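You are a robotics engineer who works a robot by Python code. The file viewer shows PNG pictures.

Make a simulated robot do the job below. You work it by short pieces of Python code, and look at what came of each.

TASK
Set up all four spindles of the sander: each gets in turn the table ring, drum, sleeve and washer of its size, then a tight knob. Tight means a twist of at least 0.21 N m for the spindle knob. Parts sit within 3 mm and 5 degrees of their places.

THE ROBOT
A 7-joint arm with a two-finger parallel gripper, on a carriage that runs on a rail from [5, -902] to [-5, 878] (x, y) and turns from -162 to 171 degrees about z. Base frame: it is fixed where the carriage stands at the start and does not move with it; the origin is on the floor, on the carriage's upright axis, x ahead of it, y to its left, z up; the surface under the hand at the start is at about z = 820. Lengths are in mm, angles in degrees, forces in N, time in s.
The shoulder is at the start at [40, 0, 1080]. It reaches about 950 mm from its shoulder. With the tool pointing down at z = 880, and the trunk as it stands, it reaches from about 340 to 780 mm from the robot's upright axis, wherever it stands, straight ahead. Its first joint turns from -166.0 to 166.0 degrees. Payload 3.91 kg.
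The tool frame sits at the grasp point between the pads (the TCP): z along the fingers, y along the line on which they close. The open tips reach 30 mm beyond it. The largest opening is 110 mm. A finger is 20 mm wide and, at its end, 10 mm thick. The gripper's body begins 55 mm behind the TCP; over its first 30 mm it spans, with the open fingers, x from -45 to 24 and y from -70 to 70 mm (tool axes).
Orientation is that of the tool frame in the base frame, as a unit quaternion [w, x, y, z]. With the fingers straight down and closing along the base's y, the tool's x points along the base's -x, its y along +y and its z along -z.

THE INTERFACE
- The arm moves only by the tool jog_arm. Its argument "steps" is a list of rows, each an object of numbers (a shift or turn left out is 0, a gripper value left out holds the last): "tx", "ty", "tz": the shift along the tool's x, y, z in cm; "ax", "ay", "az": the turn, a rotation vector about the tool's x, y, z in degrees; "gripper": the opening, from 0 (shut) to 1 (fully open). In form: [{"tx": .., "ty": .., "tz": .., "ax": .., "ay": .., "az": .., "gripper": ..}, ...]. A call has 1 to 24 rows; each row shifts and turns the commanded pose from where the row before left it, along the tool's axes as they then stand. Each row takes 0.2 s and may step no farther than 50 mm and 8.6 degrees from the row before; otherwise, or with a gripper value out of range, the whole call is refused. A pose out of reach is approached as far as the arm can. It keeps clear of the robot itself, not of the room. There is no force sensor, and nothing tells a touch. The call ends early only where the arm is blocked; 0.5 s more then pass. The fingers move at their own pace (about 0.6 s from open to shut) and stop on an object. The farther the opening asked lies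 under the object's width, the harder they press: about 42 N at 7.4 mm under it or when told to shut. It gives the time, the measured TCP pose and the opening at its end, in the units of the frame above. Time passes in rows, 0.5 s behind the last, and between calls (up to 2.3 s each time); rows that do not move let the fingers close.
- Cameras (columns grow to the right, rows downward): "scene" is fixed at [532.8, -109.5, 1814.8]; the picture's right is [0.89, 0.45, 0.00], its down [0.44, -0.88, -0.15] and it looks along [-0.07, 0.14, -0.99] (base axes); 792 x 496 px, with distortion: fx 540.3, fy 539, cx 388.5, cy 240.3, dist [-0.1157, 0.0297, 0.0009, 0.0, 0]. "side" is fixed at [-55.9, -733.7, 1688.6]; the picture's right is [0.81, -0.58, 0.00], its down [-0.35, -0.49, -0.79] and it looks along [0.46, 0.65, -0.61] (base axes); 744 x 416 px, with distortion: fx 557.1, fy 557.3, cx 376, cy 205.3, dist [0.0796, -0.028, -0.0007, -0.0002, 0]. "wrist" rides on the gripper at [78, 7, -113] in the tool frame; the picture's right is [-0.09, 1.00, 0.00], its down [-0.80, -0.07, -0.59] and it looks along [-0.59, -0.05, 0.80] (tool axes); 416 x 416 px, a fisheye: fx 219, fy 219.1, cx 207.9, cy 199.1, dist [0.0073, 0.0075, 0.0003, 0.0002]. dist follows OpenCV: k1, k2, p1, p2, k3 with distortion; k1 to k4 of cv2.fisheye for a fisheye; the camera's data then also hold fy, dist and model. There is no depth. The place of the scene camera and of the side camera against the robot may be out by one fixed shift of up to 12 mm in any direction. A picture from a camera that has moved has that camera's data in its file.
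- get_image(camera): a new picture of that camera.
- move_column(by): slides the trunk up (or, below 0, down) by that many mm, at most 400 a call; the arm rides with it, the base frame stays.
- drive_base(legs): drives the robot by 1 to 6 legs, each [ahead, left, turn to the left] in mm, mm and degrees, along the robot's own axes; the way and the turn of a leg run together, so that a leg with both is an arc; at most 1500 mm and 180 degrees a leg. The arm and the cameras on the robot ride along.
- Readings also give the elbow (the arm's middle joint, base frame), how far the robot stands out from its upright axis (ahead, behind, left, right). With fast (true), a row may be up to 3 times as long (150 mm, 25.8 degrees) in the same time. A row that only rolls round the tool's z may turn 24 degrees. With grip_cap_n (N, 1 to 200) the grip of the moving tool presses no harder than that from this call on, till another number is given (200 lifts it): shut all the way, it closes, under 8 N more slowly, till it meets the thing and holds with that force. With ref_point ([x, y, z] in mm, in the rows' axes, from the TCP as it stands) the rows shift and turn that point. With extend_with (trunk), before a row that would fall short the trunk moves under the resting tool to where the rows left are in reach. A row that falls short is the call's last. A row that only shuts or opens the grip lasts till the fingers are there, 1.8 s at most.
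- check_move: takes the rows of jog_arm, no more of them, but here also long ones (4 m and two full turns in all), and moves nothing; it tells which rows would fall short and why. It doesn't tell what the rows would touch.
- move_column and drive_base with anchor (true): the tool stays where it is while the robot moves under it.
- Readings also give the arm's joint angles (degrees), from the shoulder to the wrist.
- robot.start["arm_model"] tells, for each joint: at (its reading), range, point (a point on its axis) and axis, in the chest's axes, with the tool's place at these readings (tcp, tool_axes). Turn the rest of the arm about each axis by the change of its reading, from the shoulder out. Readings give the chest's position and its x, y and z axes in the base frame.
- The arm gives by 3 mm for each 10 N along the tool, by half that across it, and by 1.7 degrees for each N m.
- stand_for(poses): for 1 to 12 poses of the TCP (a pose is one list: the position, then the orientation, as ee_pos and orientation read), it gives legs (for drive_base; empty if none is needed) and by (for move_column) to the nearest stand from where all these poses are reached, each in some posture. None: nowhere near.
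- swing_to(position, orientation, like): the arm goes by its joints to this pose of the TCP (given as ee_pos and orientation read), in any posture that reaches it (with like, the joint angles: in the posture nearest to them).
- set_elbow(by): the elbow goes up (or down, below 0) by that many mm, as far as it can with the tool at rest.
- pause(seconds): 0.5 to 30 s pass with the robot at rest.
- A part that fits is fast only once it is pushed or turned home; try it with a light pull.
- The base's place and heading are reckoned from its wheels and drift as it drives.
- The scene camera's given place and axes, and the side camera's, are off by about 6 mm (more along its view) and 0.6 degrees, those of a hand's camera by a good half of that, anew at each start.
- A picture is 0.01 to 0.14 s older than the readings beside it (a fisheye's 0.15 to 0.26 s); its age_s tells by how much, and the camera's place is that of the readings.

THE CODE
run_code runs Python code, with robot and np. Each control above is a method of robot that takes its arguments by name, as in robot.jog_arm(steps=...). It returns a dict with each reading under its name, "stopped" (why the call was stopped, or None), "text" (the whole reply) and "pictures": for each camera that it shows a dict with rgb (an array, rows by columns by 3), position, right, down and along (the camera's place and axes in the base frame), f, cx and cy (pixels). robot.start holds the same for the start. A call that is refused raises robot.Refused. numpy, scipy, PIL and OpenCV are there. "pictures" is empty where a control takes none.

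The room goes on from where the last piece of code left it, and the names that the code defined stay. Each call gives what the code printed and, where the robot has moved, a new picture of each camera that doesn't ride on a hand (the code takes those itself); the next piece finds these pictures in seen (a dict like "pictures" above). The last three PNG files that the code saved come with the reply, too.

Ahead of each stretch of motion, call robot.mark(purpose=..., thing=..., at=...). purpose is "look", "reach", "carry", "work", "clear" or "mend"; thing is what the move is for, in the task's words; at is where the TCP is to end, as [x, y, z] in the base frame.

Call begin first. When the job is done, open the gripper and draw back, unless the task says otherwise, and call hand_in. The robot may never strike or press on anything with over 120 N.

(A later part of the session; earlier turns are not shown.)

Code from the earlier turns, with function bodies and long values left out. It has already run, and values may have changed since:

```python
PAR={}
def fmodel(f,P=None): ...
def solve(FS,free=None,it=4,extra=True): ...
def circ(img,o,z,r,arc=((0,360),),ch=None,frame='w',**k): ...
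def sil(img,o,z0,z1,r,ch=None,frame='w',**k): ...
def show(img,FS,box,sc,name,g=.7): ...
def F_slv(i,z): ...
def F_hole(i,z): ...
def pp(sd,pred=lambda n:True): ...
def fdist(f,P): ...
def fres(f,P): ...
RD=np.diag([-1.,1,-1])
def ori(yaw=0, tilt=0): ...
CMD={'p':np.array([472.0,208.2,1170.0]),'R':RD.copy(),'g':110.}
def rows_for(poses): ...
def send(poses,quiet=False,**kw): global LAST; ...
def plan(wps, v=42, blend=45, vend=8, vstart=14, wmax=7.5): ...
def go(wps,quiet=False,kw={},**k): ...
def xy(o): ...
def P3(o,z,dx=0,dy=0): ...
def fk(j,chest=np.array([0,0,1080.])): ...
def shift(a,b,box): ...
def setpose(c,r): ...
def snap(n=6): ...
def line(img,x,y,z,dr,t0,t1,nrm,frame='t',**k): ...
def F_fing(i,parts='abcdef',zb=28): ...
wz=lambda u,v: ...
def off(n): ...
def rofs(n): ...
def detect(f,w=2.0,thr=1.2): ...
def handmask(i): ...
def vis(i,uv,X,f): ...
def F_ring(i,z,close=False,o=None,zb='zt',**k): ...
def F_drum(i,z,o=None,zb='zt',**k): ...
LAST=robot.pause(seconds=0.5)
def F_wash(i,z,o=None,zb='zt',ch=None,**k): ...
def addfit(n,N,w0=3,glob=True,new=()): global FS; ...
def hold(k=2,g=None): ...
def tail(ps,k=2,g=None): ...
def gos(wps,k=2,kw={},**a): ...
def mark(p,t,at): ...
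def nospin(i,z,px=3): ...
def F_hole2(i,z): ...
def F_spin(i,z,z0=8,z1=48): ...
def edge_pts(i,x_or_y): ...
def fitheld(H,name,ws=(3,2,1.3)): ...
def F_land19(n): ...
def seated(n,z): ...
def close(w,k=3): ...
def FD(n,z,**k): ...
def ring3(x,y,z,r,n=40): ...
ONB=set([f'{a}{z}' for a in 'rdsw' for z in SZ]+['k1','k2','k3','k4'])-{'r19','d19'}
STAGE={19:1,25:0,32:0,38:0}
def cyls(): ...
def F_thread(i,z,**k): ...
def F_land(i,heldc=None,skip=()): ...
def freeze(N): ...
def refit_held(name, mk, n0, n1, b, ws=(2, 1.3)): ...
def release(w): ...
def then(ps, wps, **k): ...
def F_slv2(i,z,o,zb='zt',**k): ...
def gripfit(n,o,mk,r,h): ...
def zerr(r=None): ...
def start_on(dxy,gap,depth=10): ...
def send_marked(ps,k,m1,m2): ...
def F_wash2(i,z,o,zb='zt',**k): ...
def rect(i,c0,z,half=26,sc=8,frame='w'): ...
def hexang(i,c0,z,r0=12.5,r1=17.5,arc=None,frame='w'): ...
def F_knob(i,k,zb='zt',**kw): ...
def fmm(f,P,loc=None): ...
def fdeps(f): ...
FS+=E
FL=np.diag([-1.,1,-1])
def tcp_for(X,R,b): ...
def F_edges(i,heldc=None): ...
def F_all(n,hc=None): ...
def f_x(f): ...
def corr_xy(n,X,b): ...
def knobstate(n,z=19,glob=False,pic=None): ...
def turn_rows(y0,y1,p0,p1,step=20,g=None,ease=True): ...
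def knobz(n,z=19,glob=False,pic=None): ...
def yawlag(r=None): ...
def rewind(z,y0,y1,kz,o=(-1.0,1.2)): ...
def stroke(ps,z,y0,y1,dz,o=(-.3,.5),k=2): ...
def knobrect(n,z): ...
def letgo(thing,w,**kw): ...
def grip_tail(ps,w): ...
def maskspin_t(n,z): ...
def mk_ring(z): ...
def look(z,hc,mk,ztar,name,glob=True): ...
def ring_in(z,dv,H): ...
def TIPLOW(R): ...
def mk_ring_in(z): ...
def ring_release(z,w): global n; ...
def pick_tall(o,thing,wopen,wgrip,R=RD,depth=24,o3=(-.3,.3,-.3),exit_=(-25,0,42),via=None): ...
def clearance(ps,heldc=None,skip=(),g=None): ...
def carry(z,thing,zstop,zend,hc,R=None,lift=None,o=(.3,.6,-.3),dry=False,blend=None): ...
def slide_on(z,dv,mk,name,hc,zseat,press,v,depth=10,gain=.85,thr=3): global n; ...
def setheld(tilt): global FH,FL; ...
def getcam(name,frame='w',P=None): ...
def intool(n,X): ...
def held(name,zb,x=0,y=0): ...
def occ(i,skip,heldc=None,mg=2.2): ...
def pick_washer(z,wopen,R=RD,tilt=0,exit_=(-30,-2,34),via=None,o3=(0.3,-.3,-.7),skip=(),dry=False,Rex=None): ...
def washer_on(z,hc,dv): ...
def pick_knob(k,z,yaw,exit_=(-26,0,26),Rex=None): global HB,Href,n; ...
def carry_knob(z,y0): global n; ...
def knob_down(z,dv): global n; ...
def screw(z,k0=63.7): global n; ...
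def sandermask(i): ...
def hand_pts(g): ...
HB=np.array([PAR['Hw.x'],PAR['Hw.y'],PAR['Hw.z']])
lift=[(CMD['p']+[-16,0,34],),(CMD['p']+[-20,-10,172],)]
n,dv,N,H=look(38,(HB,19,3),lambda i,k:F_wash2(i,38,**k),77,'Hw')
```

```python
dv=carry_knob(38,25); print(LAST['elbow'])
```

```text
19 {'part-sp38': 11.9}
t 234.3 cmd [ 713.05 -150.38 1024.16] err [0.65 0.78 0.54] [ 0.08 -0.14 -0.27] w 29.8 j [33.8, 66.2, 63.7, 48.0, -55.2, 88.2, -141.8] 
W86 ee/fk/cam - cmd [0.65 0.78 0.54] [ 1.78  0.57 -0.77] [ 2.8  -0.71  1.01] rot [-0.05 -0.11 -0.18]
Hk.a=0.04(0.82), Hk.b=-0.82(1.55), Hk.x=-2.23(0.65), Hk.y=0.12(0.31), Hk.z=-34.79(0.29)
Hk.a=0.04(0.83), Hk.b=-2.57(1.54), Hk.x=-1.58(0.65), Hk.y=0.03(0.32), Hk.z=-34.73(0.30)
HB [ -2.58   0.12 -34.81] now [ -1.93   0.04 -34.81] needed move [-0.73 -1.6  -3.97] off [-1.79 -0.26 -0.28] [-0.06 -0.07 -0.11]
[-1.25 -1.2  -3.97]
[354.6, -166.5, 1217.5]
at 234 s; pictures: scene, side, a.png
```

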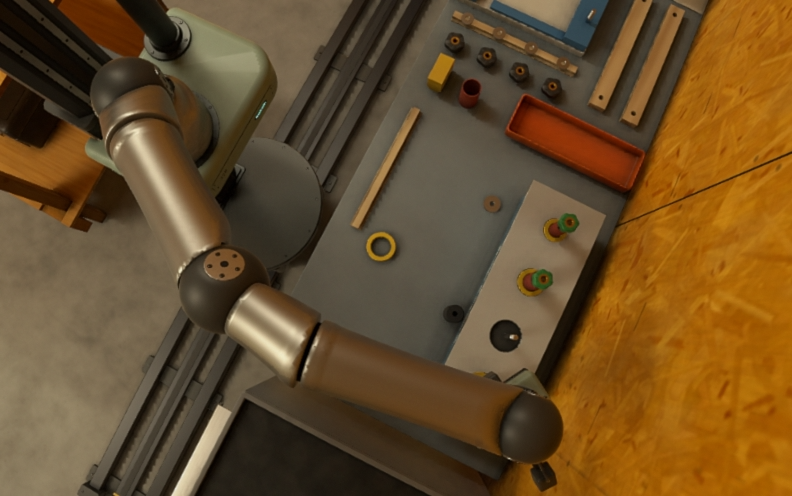

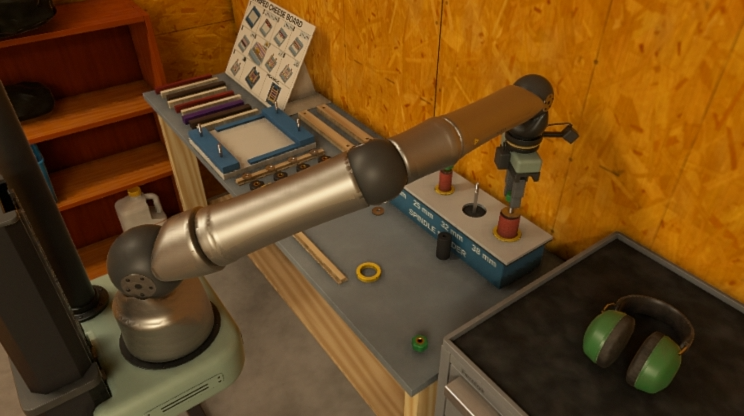

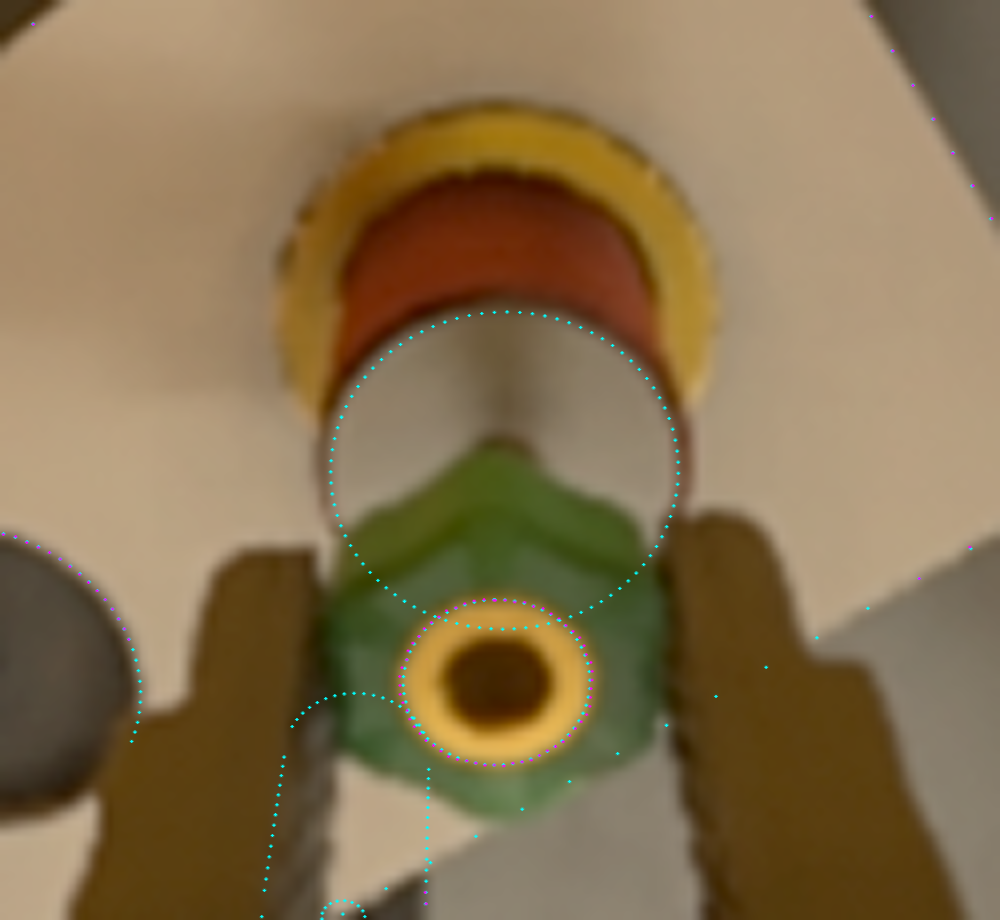

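```python
def screw(z,k0=63.7,oa=(-1.3,.6),ob=(-.8,.3)):
    global n
    mark('work','spindle knob',P3(f'h{z}',PAR['zs']+58.7+35))
    e=np.r_[HB[:2],0]; p=CMD['p'].copy(); c0=p+CMD['R']@FL@e; c1=np.r_[xy(f'h{z}')+ob,p[2]-.3]
    ps=tail([(q-Rq@FL@e,Rq,None) for q,Rq,_ in turn_rows(150,-150,c0,c1,23.5)],1)
    try: send(ps,quiet=True)
    except robot.Refused as ex: print('refused',ex); send(ps,quiet=True,fast=True)
    n=snap(); kz=knobz(n,z); print('stroke 1 lag',yawlag())
    for i in range(1,5):
        kz=k0-1.04*i
        send(stroke(rewind(z,-150,150,kz-.6,o=oa),z,150,-150,1.1,o=ob,k=2 if i==4 else 1),quiet=True)
        n=snap(); knobz(n,z,pic='b.png'); print('stroke',i+1,'lag',yawlag(),LAST['joint angles'],LAST['elbow'])
        if np.mean(yawlag())>.3: break
kz=knob_down(38,dv*[1.15,1.15,1])
if 62.5<kz<65.2: screw(38)
```

```text
t 235.6 cmd [ 712.04 -151.34 1005.19] err [1.26 0.24 2.01] [-0.03 -0.11 -0.27] w 29.8 j [34.7, 66.7, 63.1, 50.3, -55.3, 86.0, -141.0] 
W87 ee/fk/cam - cmd [1.26 0.24 2.01] [1.5  0.28 1.93] [ 0.47 -0.94  2.63] rot [-0.1  -0.17 -0.23]
W87: tool z-zs 98.58  knob bottom-zs 64.29  axis in hand [-2.76 -0.04] off [-1.34  0.02 -2.05] rot [-0.1  -0.03 -0.2 ] w 29.8 hex 27.2
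W88 ee/fk/cam - cmd [ 0.3  -0.76  0.51] [ 0.85 -0.49  0.71] [ 0.11 -0.67  1.79] rot [-0.04  0.07 -0.47]
W88: tool z-zs 97.44  knob bottom-zs 63.06  axis in hand [-2.87 -0.16] off [-0.8   0.76 -1.21] rot [-0.03  0.13  2.06] w 29.8 hex -29.2
stroke 1 lag (np.float64(-0.57), np.float64(-0.46))
W89 ee/fk/cam - cmd [ 1.01 -0.04  0.18] [ 1.01 -0.52 -0.85] [ 0.16 -0.66  0.39] rot [-0.22  0.21 -0.46]
W89: tool z-zs 95.06  knob bottom-zs 60.12  axis in hand [-0.15 -0.36] off [-0.91  0.61  0.9 ] rot [-0.24  0.21  0.03] w 29.8 hex 28.1
stroke 2 lag (np.float64(-0.45), np.float64(-0.5)) [20.4, 56.9, 19.3, 48.5, -16.8, 76.9, 144.9] [363.6, -103.5, 1258.1]
W90 ee/fk/cam - cmd [-0.39 -0.04  0.62] [ 0.35 -0.48 -2.05] [-0.46 -1.09  0.87] rot [-0.13  0.16 -0.41]
W90: tool z-zs 95.12  knob bottom-zs 60.99  axis in hand [-0.54 -0.14] off [-0.49  0.67 -0.2 ] rot [-0.13  0.21  2.79] w 29.8 hex 29.3
stroke 3 lag (np.float64(-0.45), np.float64(-0.42)) [20.9, 57.0, 20.4, 49.0, -17.8, 76.6, 145.3] [359.3, -109.4, 1259.9]
W91 ee/fk/cam - cmd [ 0.11 -0.34 -0.24] [1.27 0.26 0.  ] [-0.2   0.2   1.04] rot [-0.08  0.09 -0.17]
W91: tool z-zs 94.24  knob bottom-zs 59.72  axis in hand [ 0.31 -0.16] off [-1.19  0.25 -0.36] rot [-0.12  0.12  0.44] w 29.8 hex 24.4
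stroke 4 lag (np.float64(-0.09), np.float64(-0.26)) [20.5, 56.9, 19.5, 48.9, -16.9, 76.4, 144.8] [359.7, -107.9, 1256.7]
W92 ee/fk/cam - cmd [ 2.11 -0.24 -0.  ] [ 1.93  0.58 -1.37] [2.46 0.41 1.4 ] rot [-0.16 -0.53  0.16]
W92: tool z-zs 93.03  knob bottom-zs 59.12  axis in hand [ 2.25 -0.18] off [-2.69 -0.74 -0.19] rot [-0.13 -0.45  1.01] w 29.8 hex -4.0
stroke 5 lag (np.float64(0.13), np.float64(0.12)) [21.1, 56.8, 20.8, 49.6, -18.0, 75.6, 145.0] [357.7, -110.5, 1257.6]
at 271 s; pictures: scene, side, a.png, b.png
```

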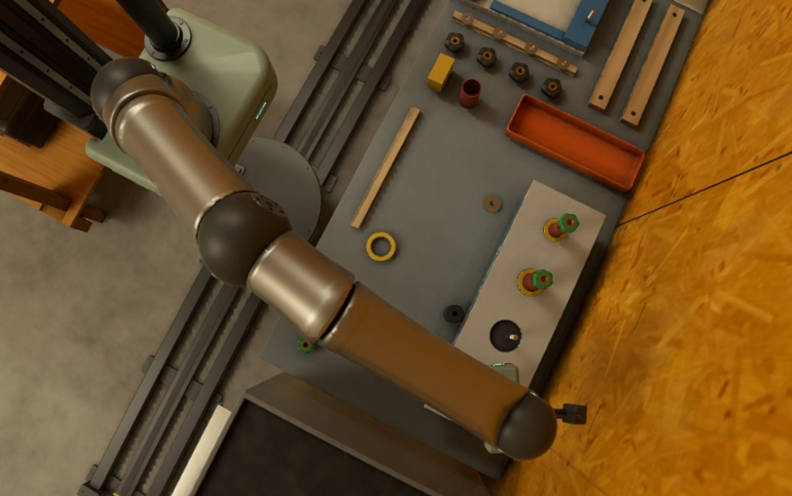

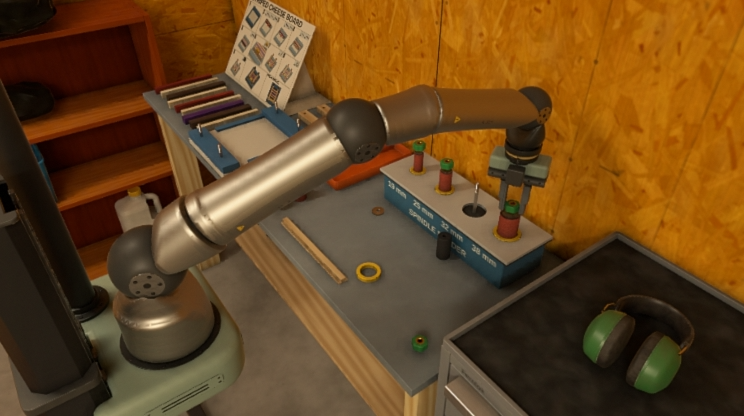

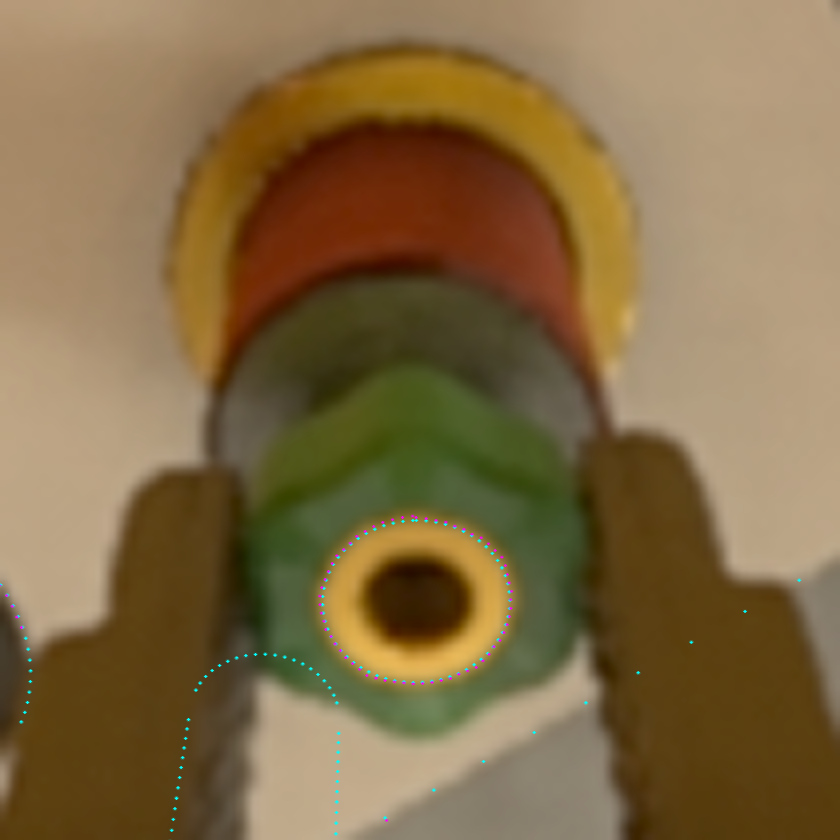

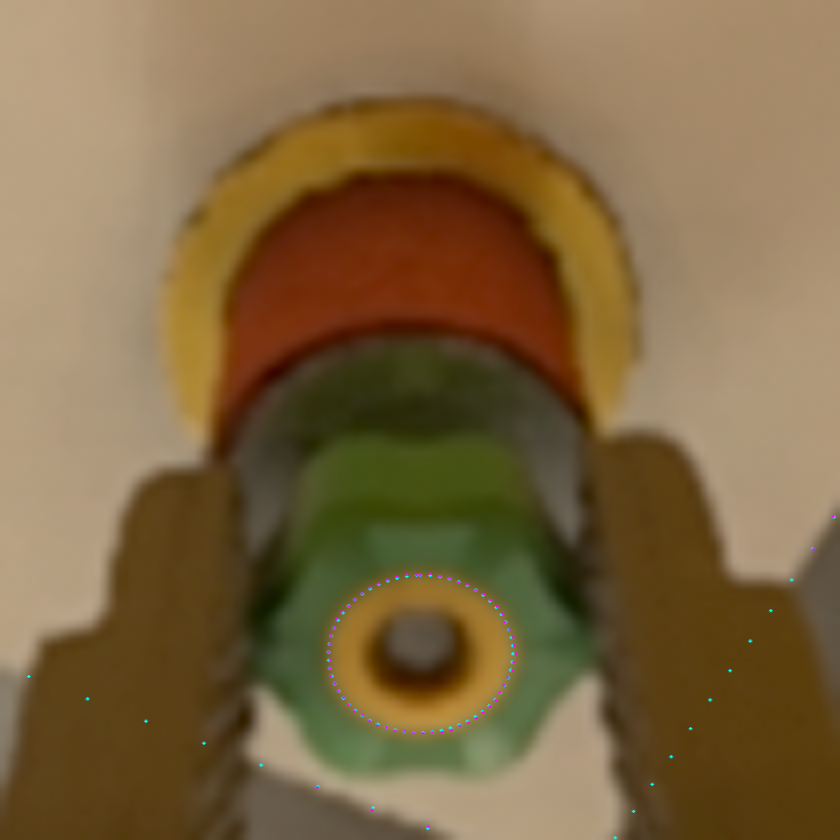

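```python
STAGE[38]=5
letgo('spindle knob',46,grip_cap_n=200)
t=P3('r32',PAR['zt']+30+4.3)+np.array([-.6,-.6,0])
ps=plan([(CMD['p']+[0,0,36],ori(-130),48),(np.r_[t[:2]+[10,-6],985],ori(-14),66),(t,RD,66)],blend=[16,70],vend=4,wmax=8.3)
print(len(ps),clearance(ps,skip=['r32','sp38','st38','kn38']))
mark('reach','32 mm table ring',t)
ps=grip_tail(ps,48.5); print(len(ps))
send(ps)
n=snap(); ONB.discard('r32')
HB,N,G,sd=gripfit(n,'r32',lambda i,g:F_ring(i,32,True,o=g),26.5,9); Href=n
show(n,N+G,(135,110,290,220),6,'b.png')
assert 51<LAST['gripper_width']<54 and abs(HB[0])<3.5 and -36<HB[2]<-32.5
carry(32,'32 mm table ring',4,-6,(26.6,9),o=(-.6,0,-.3))
n,dv,N,H=look(32,(HB,26.6,9),mk_ring(32),0,'Hr')
show(n,N+H+[circ(n,'h32','zs','rh32')],(135,110,290,230),6,'a.png');show(n,N,(0,0,416,260),3,'c.png');
```

```text
22 {}
26
t 277.3 cmd [454.01  -6.05 854.26] err [ 1.59  1.05 -0.46] [-0.23 -0.   -0.23] w 51.9 j [36.7, 42.4, 43.2, 123.9, -54.1, 35.1, 46.7] 
t 277.8 cmd [454.01  -6.05 854.26] err [ 1.59  1.05 -0.46] [-0.23 -0.   -0.23] w 51.9 j [36.7, 42.4, 43.2, 123.9, -54.1, 35.1, 46.7] 
W93 ee/fk/cam - cmd [ 1.59  1.05 -0.46] [ 0.73  1.38 -0.8 ] [-0.54  0.67  0.71] rot [-0.24  0.03 -0.14]
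bottom in hand [ -0.26   0.02 -33.69] off [-0.97 -1.13  0.58] [-0.26  0.06 -0.14] [np.float64(-0.04), np.float64(0.04), np.float64(-0.06), np.float64(0.04)]
17 clearance {'hand-sander': 7.4, 'part-sander': 3.7}
t 281.3 cmd [714.78 -52.9  946.09] err [ 1.42  1.3  -1.09] [-0.23 -0.   -0.23] w 51.9 j [25.1, 63.3, 47.4, 58.9, -43.6, 73.4, 16.3] 
W94 ee/fk/cam - cmd [ 1.42  1.3  -1.09] [ 1.41  0.7  -1.1 ] [ 0.23  0.68 -0.13] rot [-0.24  0.04 -0.16]
Hr.a=0.46(0.43), Hr.b=-0.34(0.32), Hr.x=-0.20(0.14), Hr.y=0.04(0.08), Hr.z=-33.81(0.25)
Hr.a=0.50(0.39), Hr.b=0.26(0.34), Hr.x=-0.27(0.15), Hr.y=0.02(0.08), Hr.z=-33.80(0.26)
HB [ -0.26   0.02 -33.69] now [ -0.33  -0.   -33.69] needed move [-0.11 -1.04 -2.5 ] off [-0.9  -1.32  1.2 ] [-0.46  0.19 -0.2 ]
at 281 s; pictures: scene, side, b.png, a.png, c.png
```

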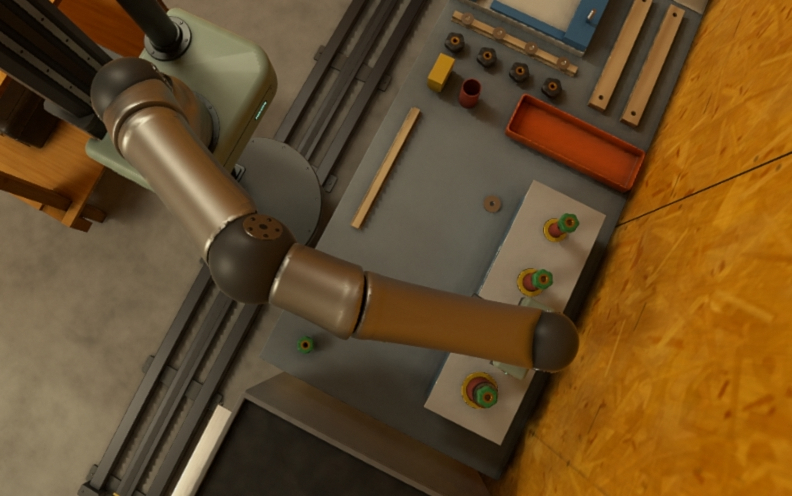

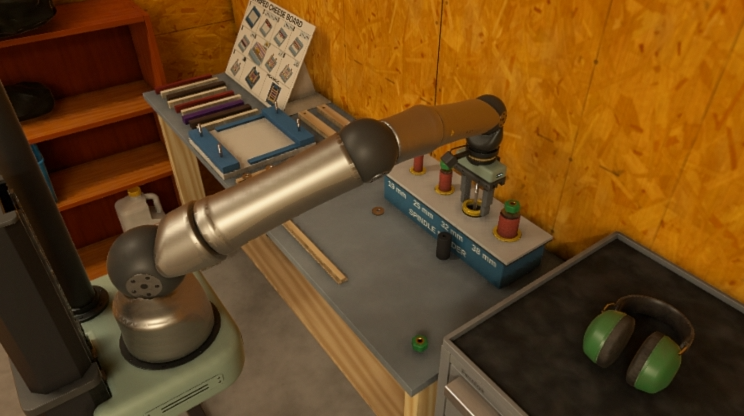

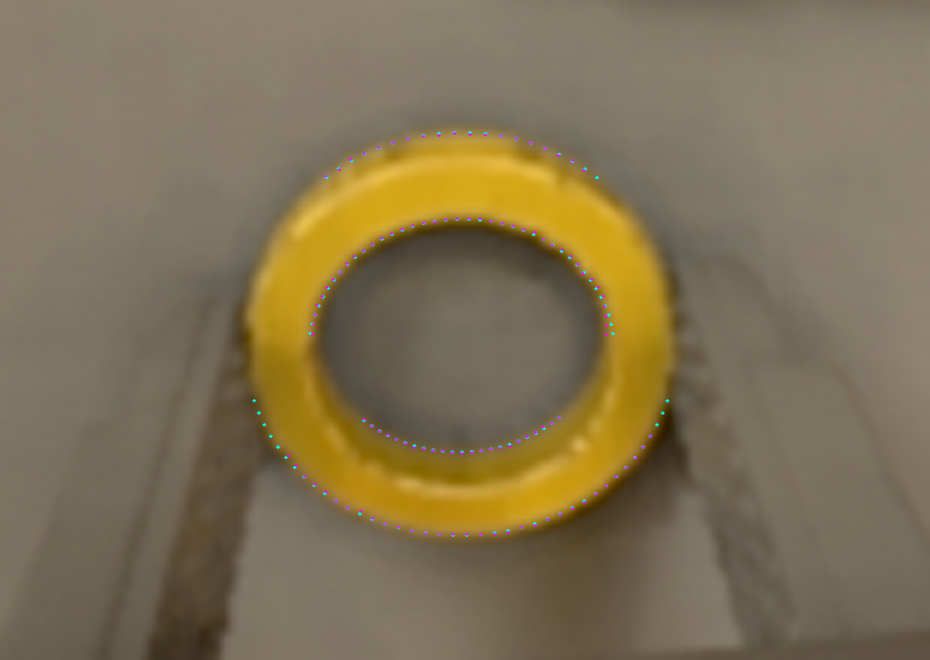

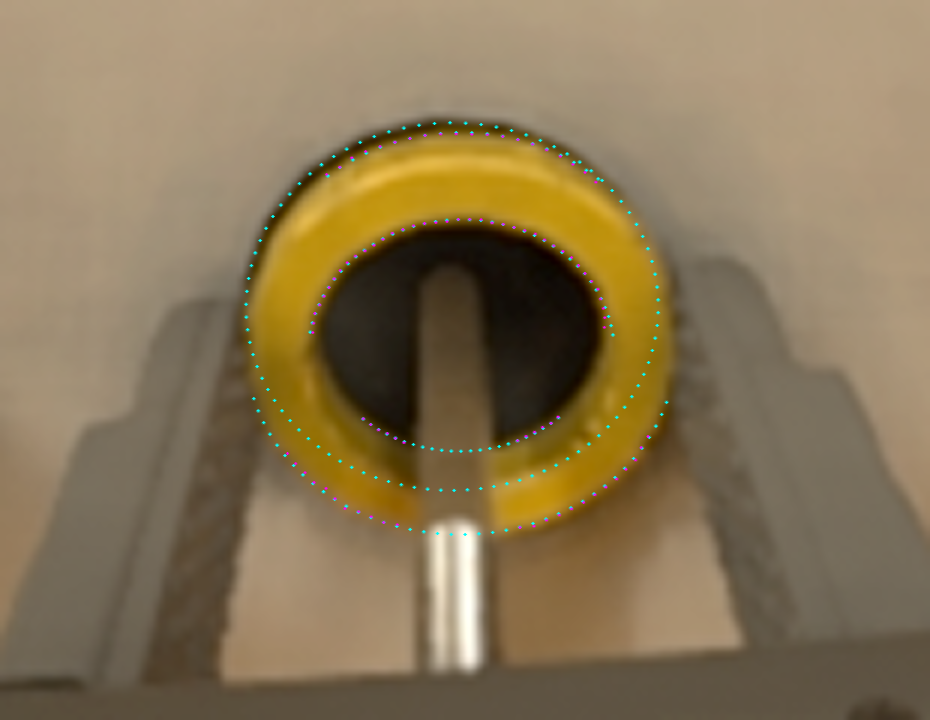

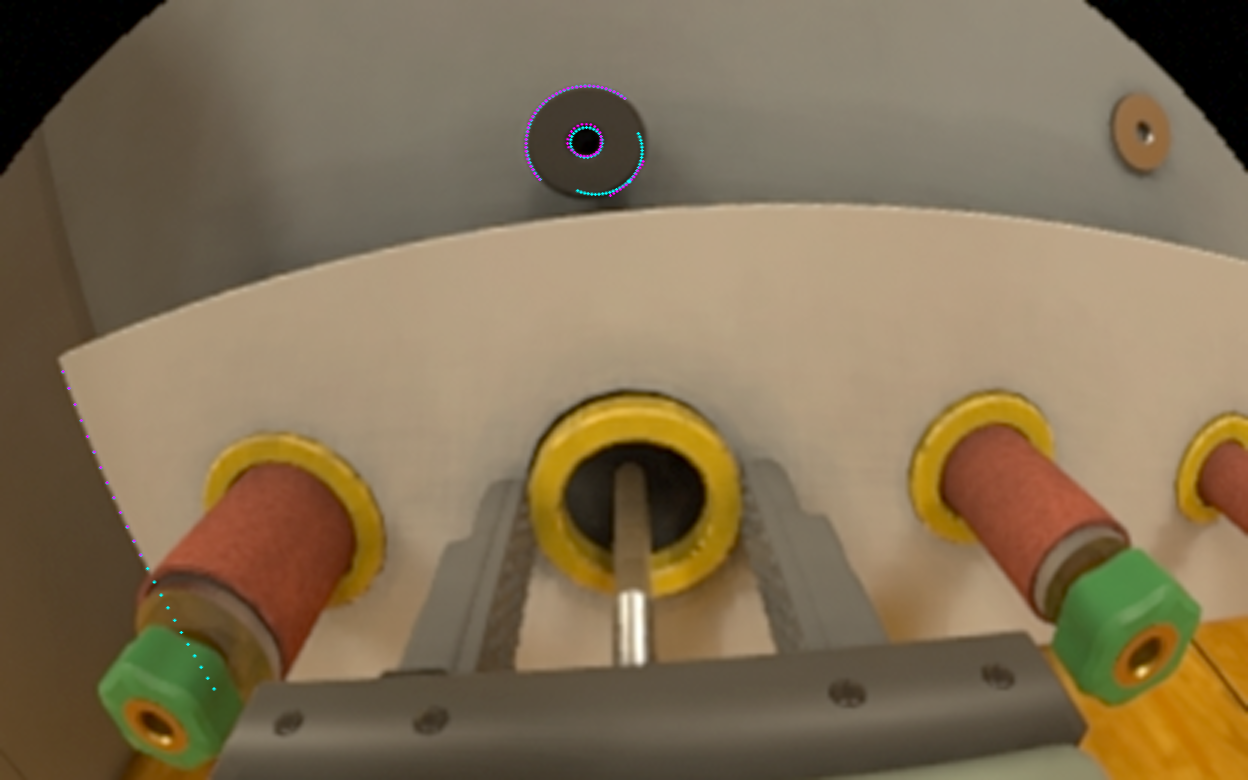

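```python
n=ring_in(32,dv*[.85,.85,1],H)
print(LAST.get('stopped'))
```

```text
t 282.4 cmd [714.68 -53.78 939.8 ] err [1.12 1.28 0.4 ] [-0.23 -0.   -0.23] w 51.9 j [25.2, 63.6, 47.1, 59.3, -43.7, 72.8, 16.4] 
W95 ee/fk/cam - cmd [1.12 1.28 0.4 ] [ 0.7   0.38 -1.08] [-0.66  1.05  1.76] rot [-0.27  0.05 -0.22]
Hr.a=0.36(0.43), Hr.b=-0.40(0.33), Hr.x=-0.25(0.17), Hr.y=0.07(0.09), Hr.z=-33.75(0.27)
Hr.a=0.57(0.39), Hr.b=-0.51(0.35), Hr.x=-0.27(0.17), Hr.y=0.10(0.08), Hr.z=-33.74(0.28)
rim minus ring bottom [0.29 0.14 3.19] [-0.5  -0.97  0.6 ]
None
at 282 s; pictures: scene, side, a.png
```

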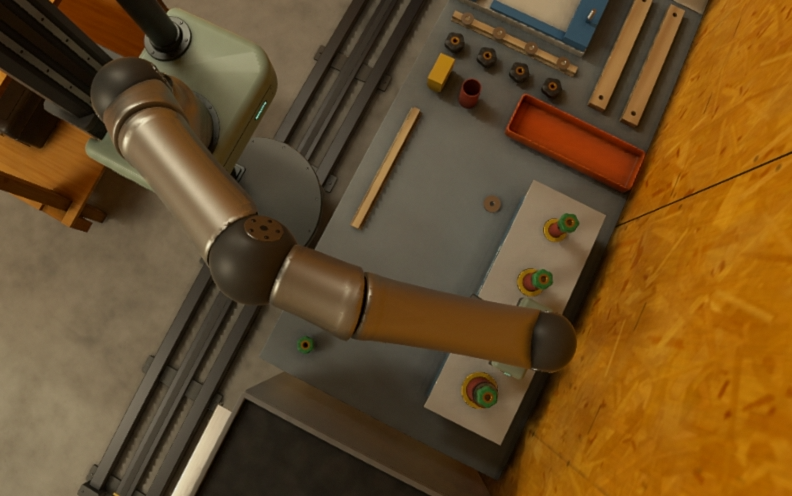

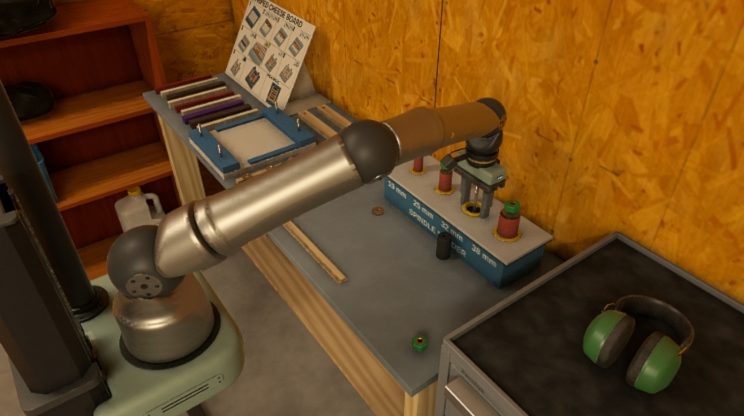

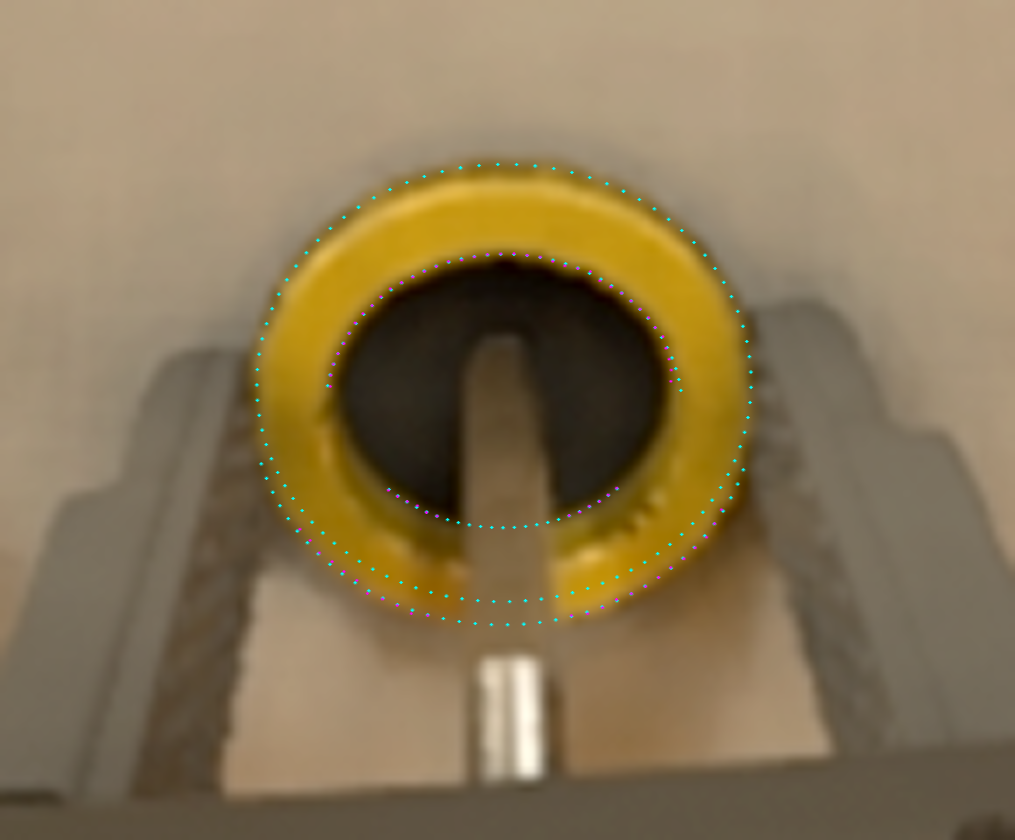

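```python
ok=ring_release(32,63); print(ok)
```

```text
W96 ee/fk/cam - cmd [1.12 1.38 0.4 ] [ 0.7   0.38 -1.08] [-0.66  1.19  1.76] rot [-0.27  0.05 -0.21]
R32.a=-0.16(0.42), R32.b=0.20(0.53), R32.x=715.62(0.26), R32.y=-52.77(0.08), R32.z=901.54(0.53)
ring bottom below rim -7.156552306501453 [0.49 0.11]
True
at 283 s; pictures: scene, side, b.png
```

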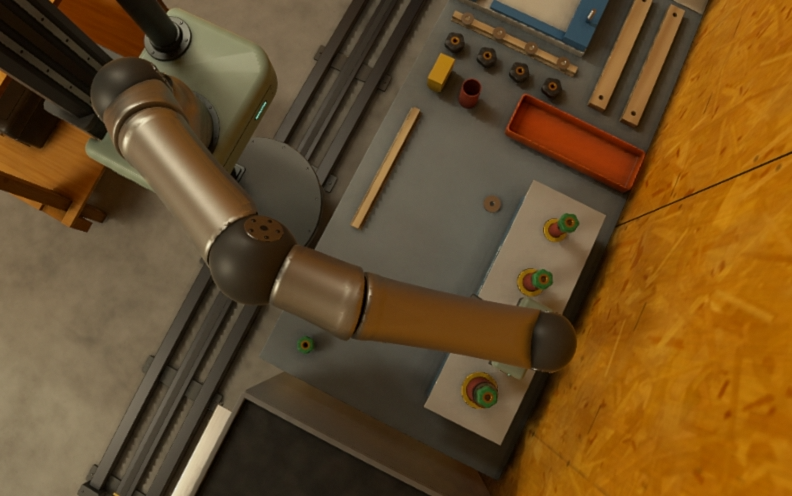

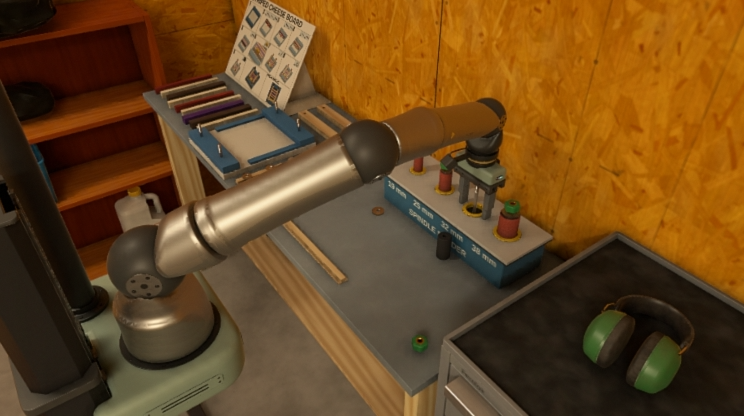

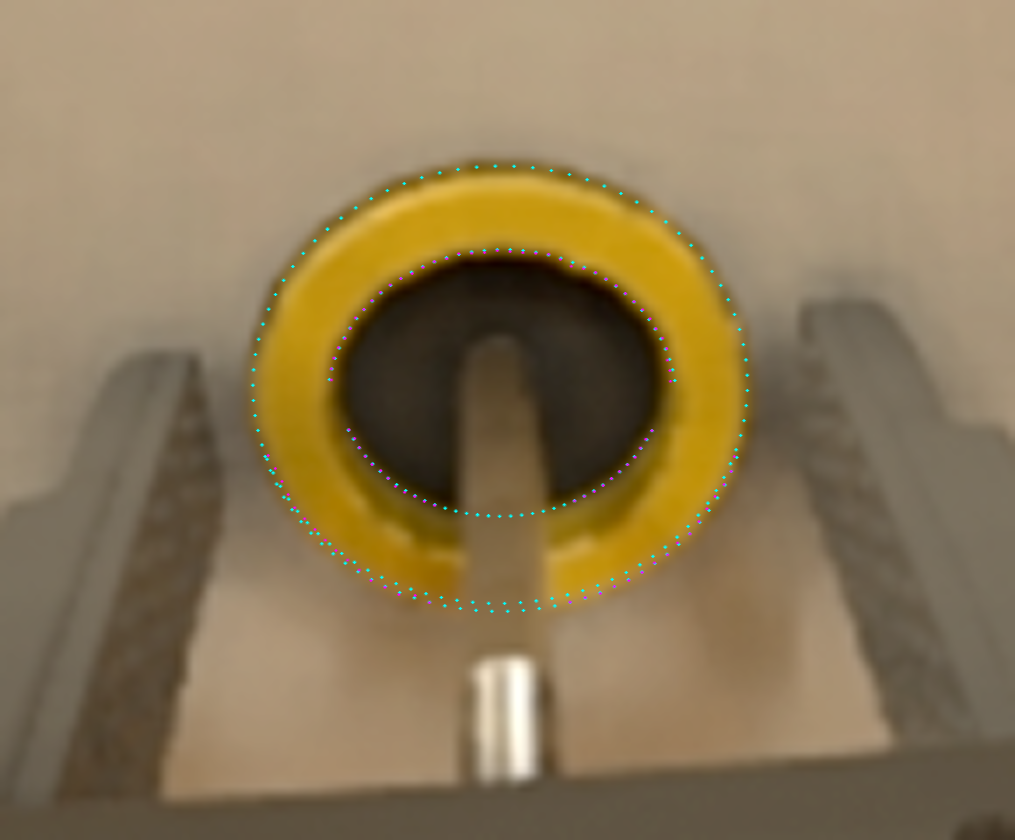

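```python
print(xy('d32'),PAR['sd.xf'],PAR['sd.a'],PAR['zt'],PAR['zs'])
t=P3('d32',PAR['zt']+58-24+30)+(-.6,-.3,-.3)
wp=[(CMD['p']+(-25,0,30),None,None),(np.r_[t[:2]+[-1,0],972],RD,48),(t,RD,48)]
ps=plan(wp,blend=[25,45],vend=5)
for p,R,g in ps: print(p.round(1),g)
print(clearance(ps))
```

```text
[626.19 -56.66] 644.5764275984366 0.34540648683454456 819.9971519747676 908.6982931046108
[704.  -53.8 952.5] 63.0
[683.7 -54.2 966.9] 61.96979821976093
[650.8 -55.7 970.6] 53.95958147328629
[628.  -56.8 950.6] 48.0
[625.1 -57.  924.8] 48.0
[625.3 -57.  904.9] 48.0
[625.5 -57.  891.2] 48.0
[625.6 -57.  883.7] 48.0
{'hand-d32': 8.0, 'hand-sp32': 12.3, 'hand-sander': 4.3}
at 283 s; pictures: none, as the robot has not moved
```

```python
mark('reach','32 mm drum',t)
send(grip_tail(ps,27))
n=snap(); ONB.discard('d32'); HB,N,G,sd=gripfit(n,'d32',lambda i,g:F_drum(i,32,o=g),16,58); Href=n
show(n,N+G,(60,20,360,300),3,'a.png'); show(n,G,(140,90,285,240),6,'b.png')
```

```text
t 286.0 cmd [625.59 -56.96 883.7 ] err [ 3.21  0.56 -0.3 ] [ 0.11  0.   -0.11] w 31.0 j [34.3, 57.4, 46.3, 86.5, -46.7, 56.8, 25.4] 
W97 ee/fk/cam - cmd [ 3.21  0.56 -0.3 ] [ 2.55  1.14 -3.1 ] [ 0.44  0.44 -1.12] rot [ 0.05  0.09 -0.08]
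bottom in hand [ -1.77  -0.13 -61.31] off [-2.61 -0.77  2.35] [ 0.03  0.09 -0.08] [np.float64(0.15), np.float64(0.01), np.float64(0.09), np.float64(0.19)]
at 286 s; pictures: scene, side, a.png, b.png
```

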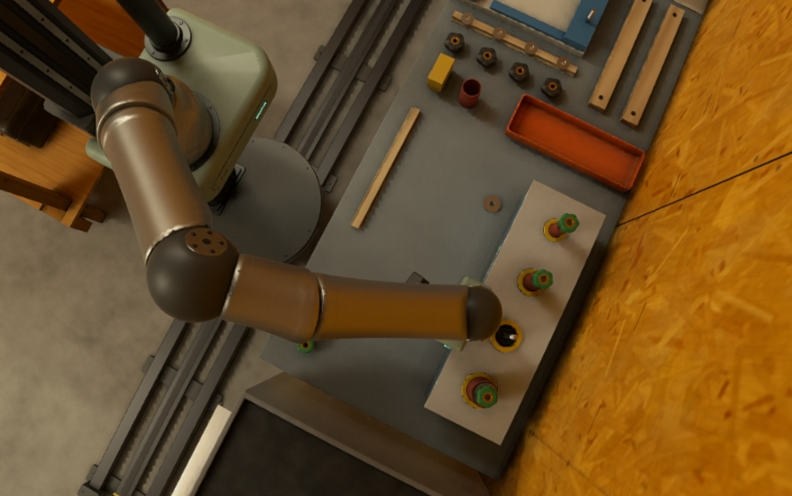

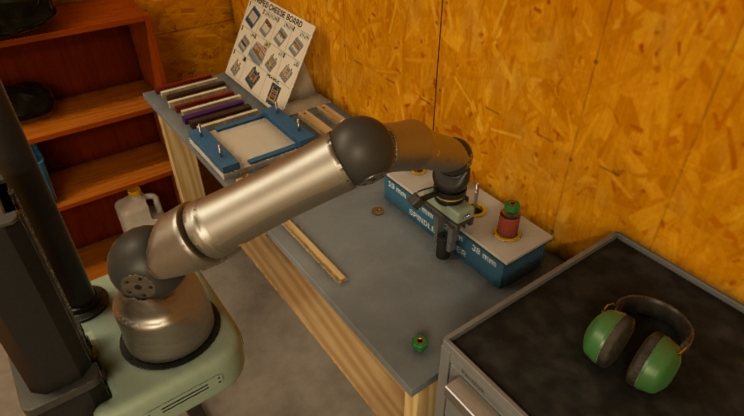

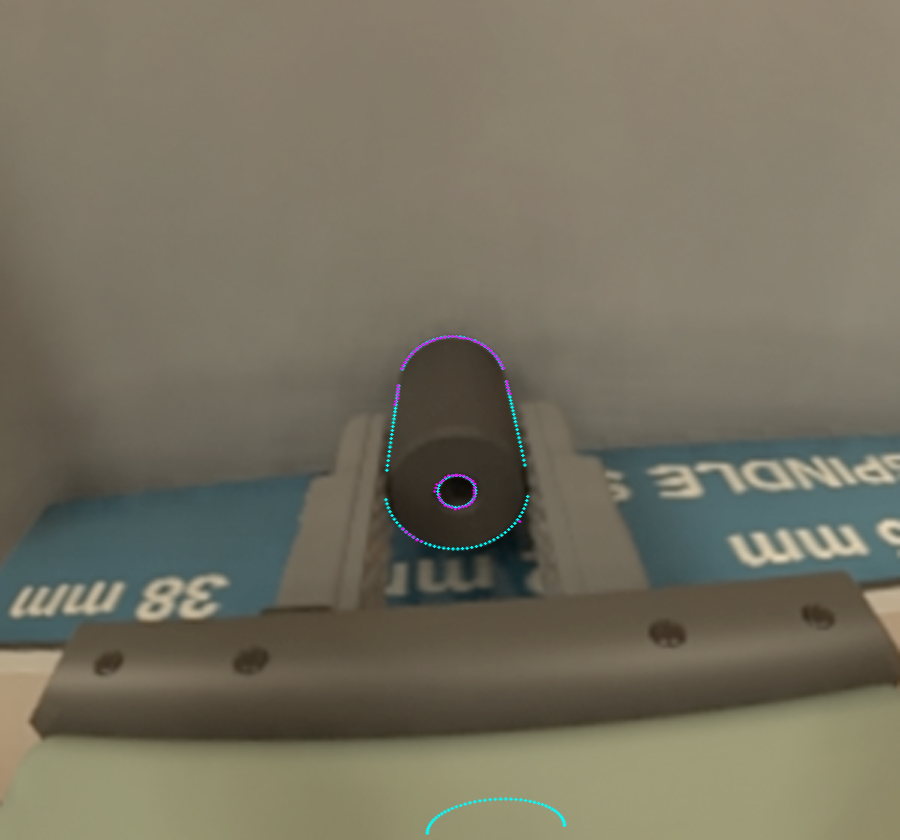

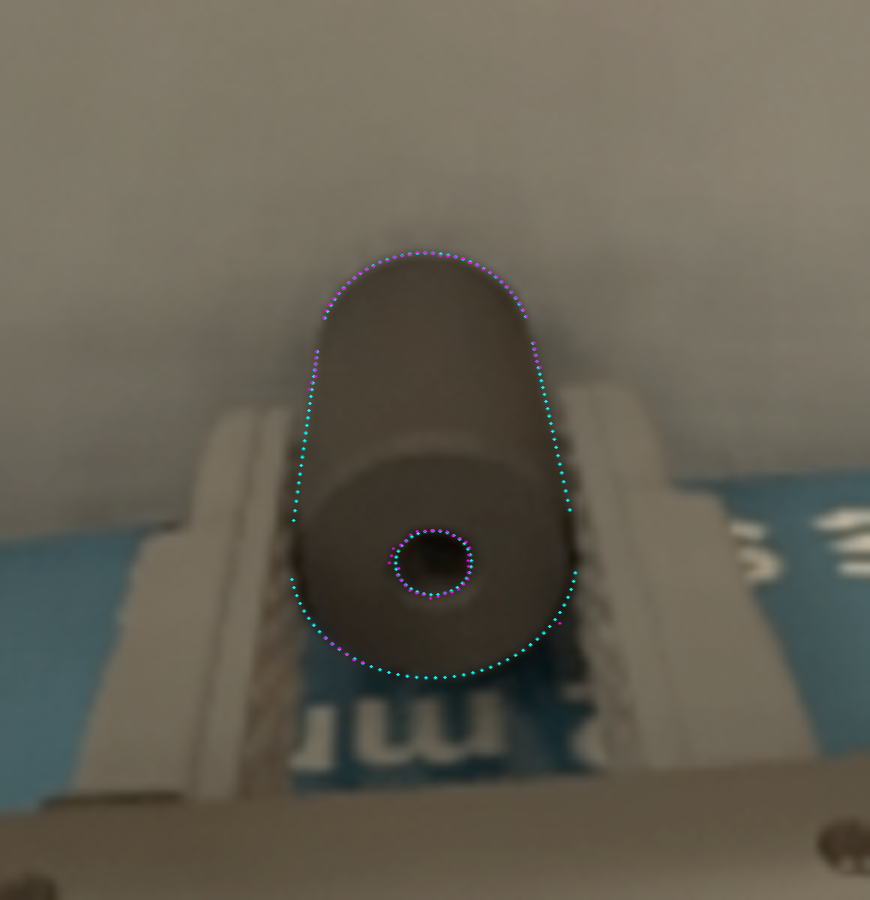

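```python
for o in ['gd19','gd25','gd38','gd32']:
    ims=sorted({f['img'] for f in FS if f.get('o')==o})
    for i in ims: print(o,i,intool(i,P3(o,PAR['zt'])),xy(o),xy(o[1:]),off(i))
lift=[(CMD['p']+[-10,0,14],),(CMD['p']+[-11,0,178],)]
carry(32,'32 mm drum',81,-6,(16,58),lift=lift,blend=[12,70,22],o=(-.7,-.3,-.3),dry=True)
```

```text
gd25 W45 [ -0.28  -0.15 -63.29] [615.84   5.91] [615.96   5.1 ] [-0.21 -0.74  0.11]
gd38 W72 [  0.21   0.16 -62.59] [ 569.36 -149.13] [ 569.71 -148.93] [-0.27  0.25  1.02]
gd32 W97 [ -1.77  -0.13 -61.31] [626.33 -56.28] [626.2  -56.67] [-2.61 -0.77  2.35]
12 clearance {'hand-sander': 12.0, 'part-sp32': 11.8}
at 286 s; pictures: none, as the robot has not moved
```

```python
lift=[(CMD['p']+[-12,0,16],),(CMD['p']+[-12,0,184],)]
carry(32,'32 mm drum',81,-6,(16,58),lift=lift,blend=[12,60,22],o=(-.7,-.3,-.3),dry=True)
carry(32,'32 mm drum',81,-6,(16,58),lift=lift,blend=[12,60,22],o=(-.7,-.3,-.3))
mk=lambda i,k:F_drum(i,32,**k)
n,dv,N,H=look(32,(HB,16,58),mk,77,'Hd')
show(n,N+H,(20,0,400,300),3,'a.png'); show(n,N+H,(140,90,285,240),6,'b.png')
```

```text
12 clearance {'hand-sander': 12.3, 'part-sp32': 11.8}
12 clearance {'hand-sander': 12.3, 'part-sp32': 11.8}
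t 288.5 cmd [ 716.2   -53.06 1050.73] err [ 0.9  -0.14 -0.23] [ 0.11  0.   -0.23] w 31.0 j [23.8, 58.3, 50.4, 50.8, -41.2, 85.0, 13.2] 
W98 ee/fk/cam - cmd [ 0.9  -0.14 -0.23] [ 0.18  1.01 -1.03] [-1.11  0.53 -0.14] rot [ 0.03  0.06 -0.15]
Hd.a=-0.09(0.17), Hd.b=-0.02(0.21), Hd.x=-1.82(0.13), Hd.y=-0.11(0.08), Hd.z=-61.16(0.27)
Hd.a=-0.12(0.15), Hd.b=-0.31(0.21), Hd.x=-1.60(0.14), Hd.y=-0.16(0.08), Hd.z=-61.42(0.26)
HB [ -1.77  -0.13 -61.31] now [ -1.56  -0.18 -61.31] needed move [ 0.67 -0.43 -3.32] off [ 0.06 -0.72  0.37] [ 0.06  0.12 -0.12]
at 289 s; pictures: scene, side, a.png, b.png
```

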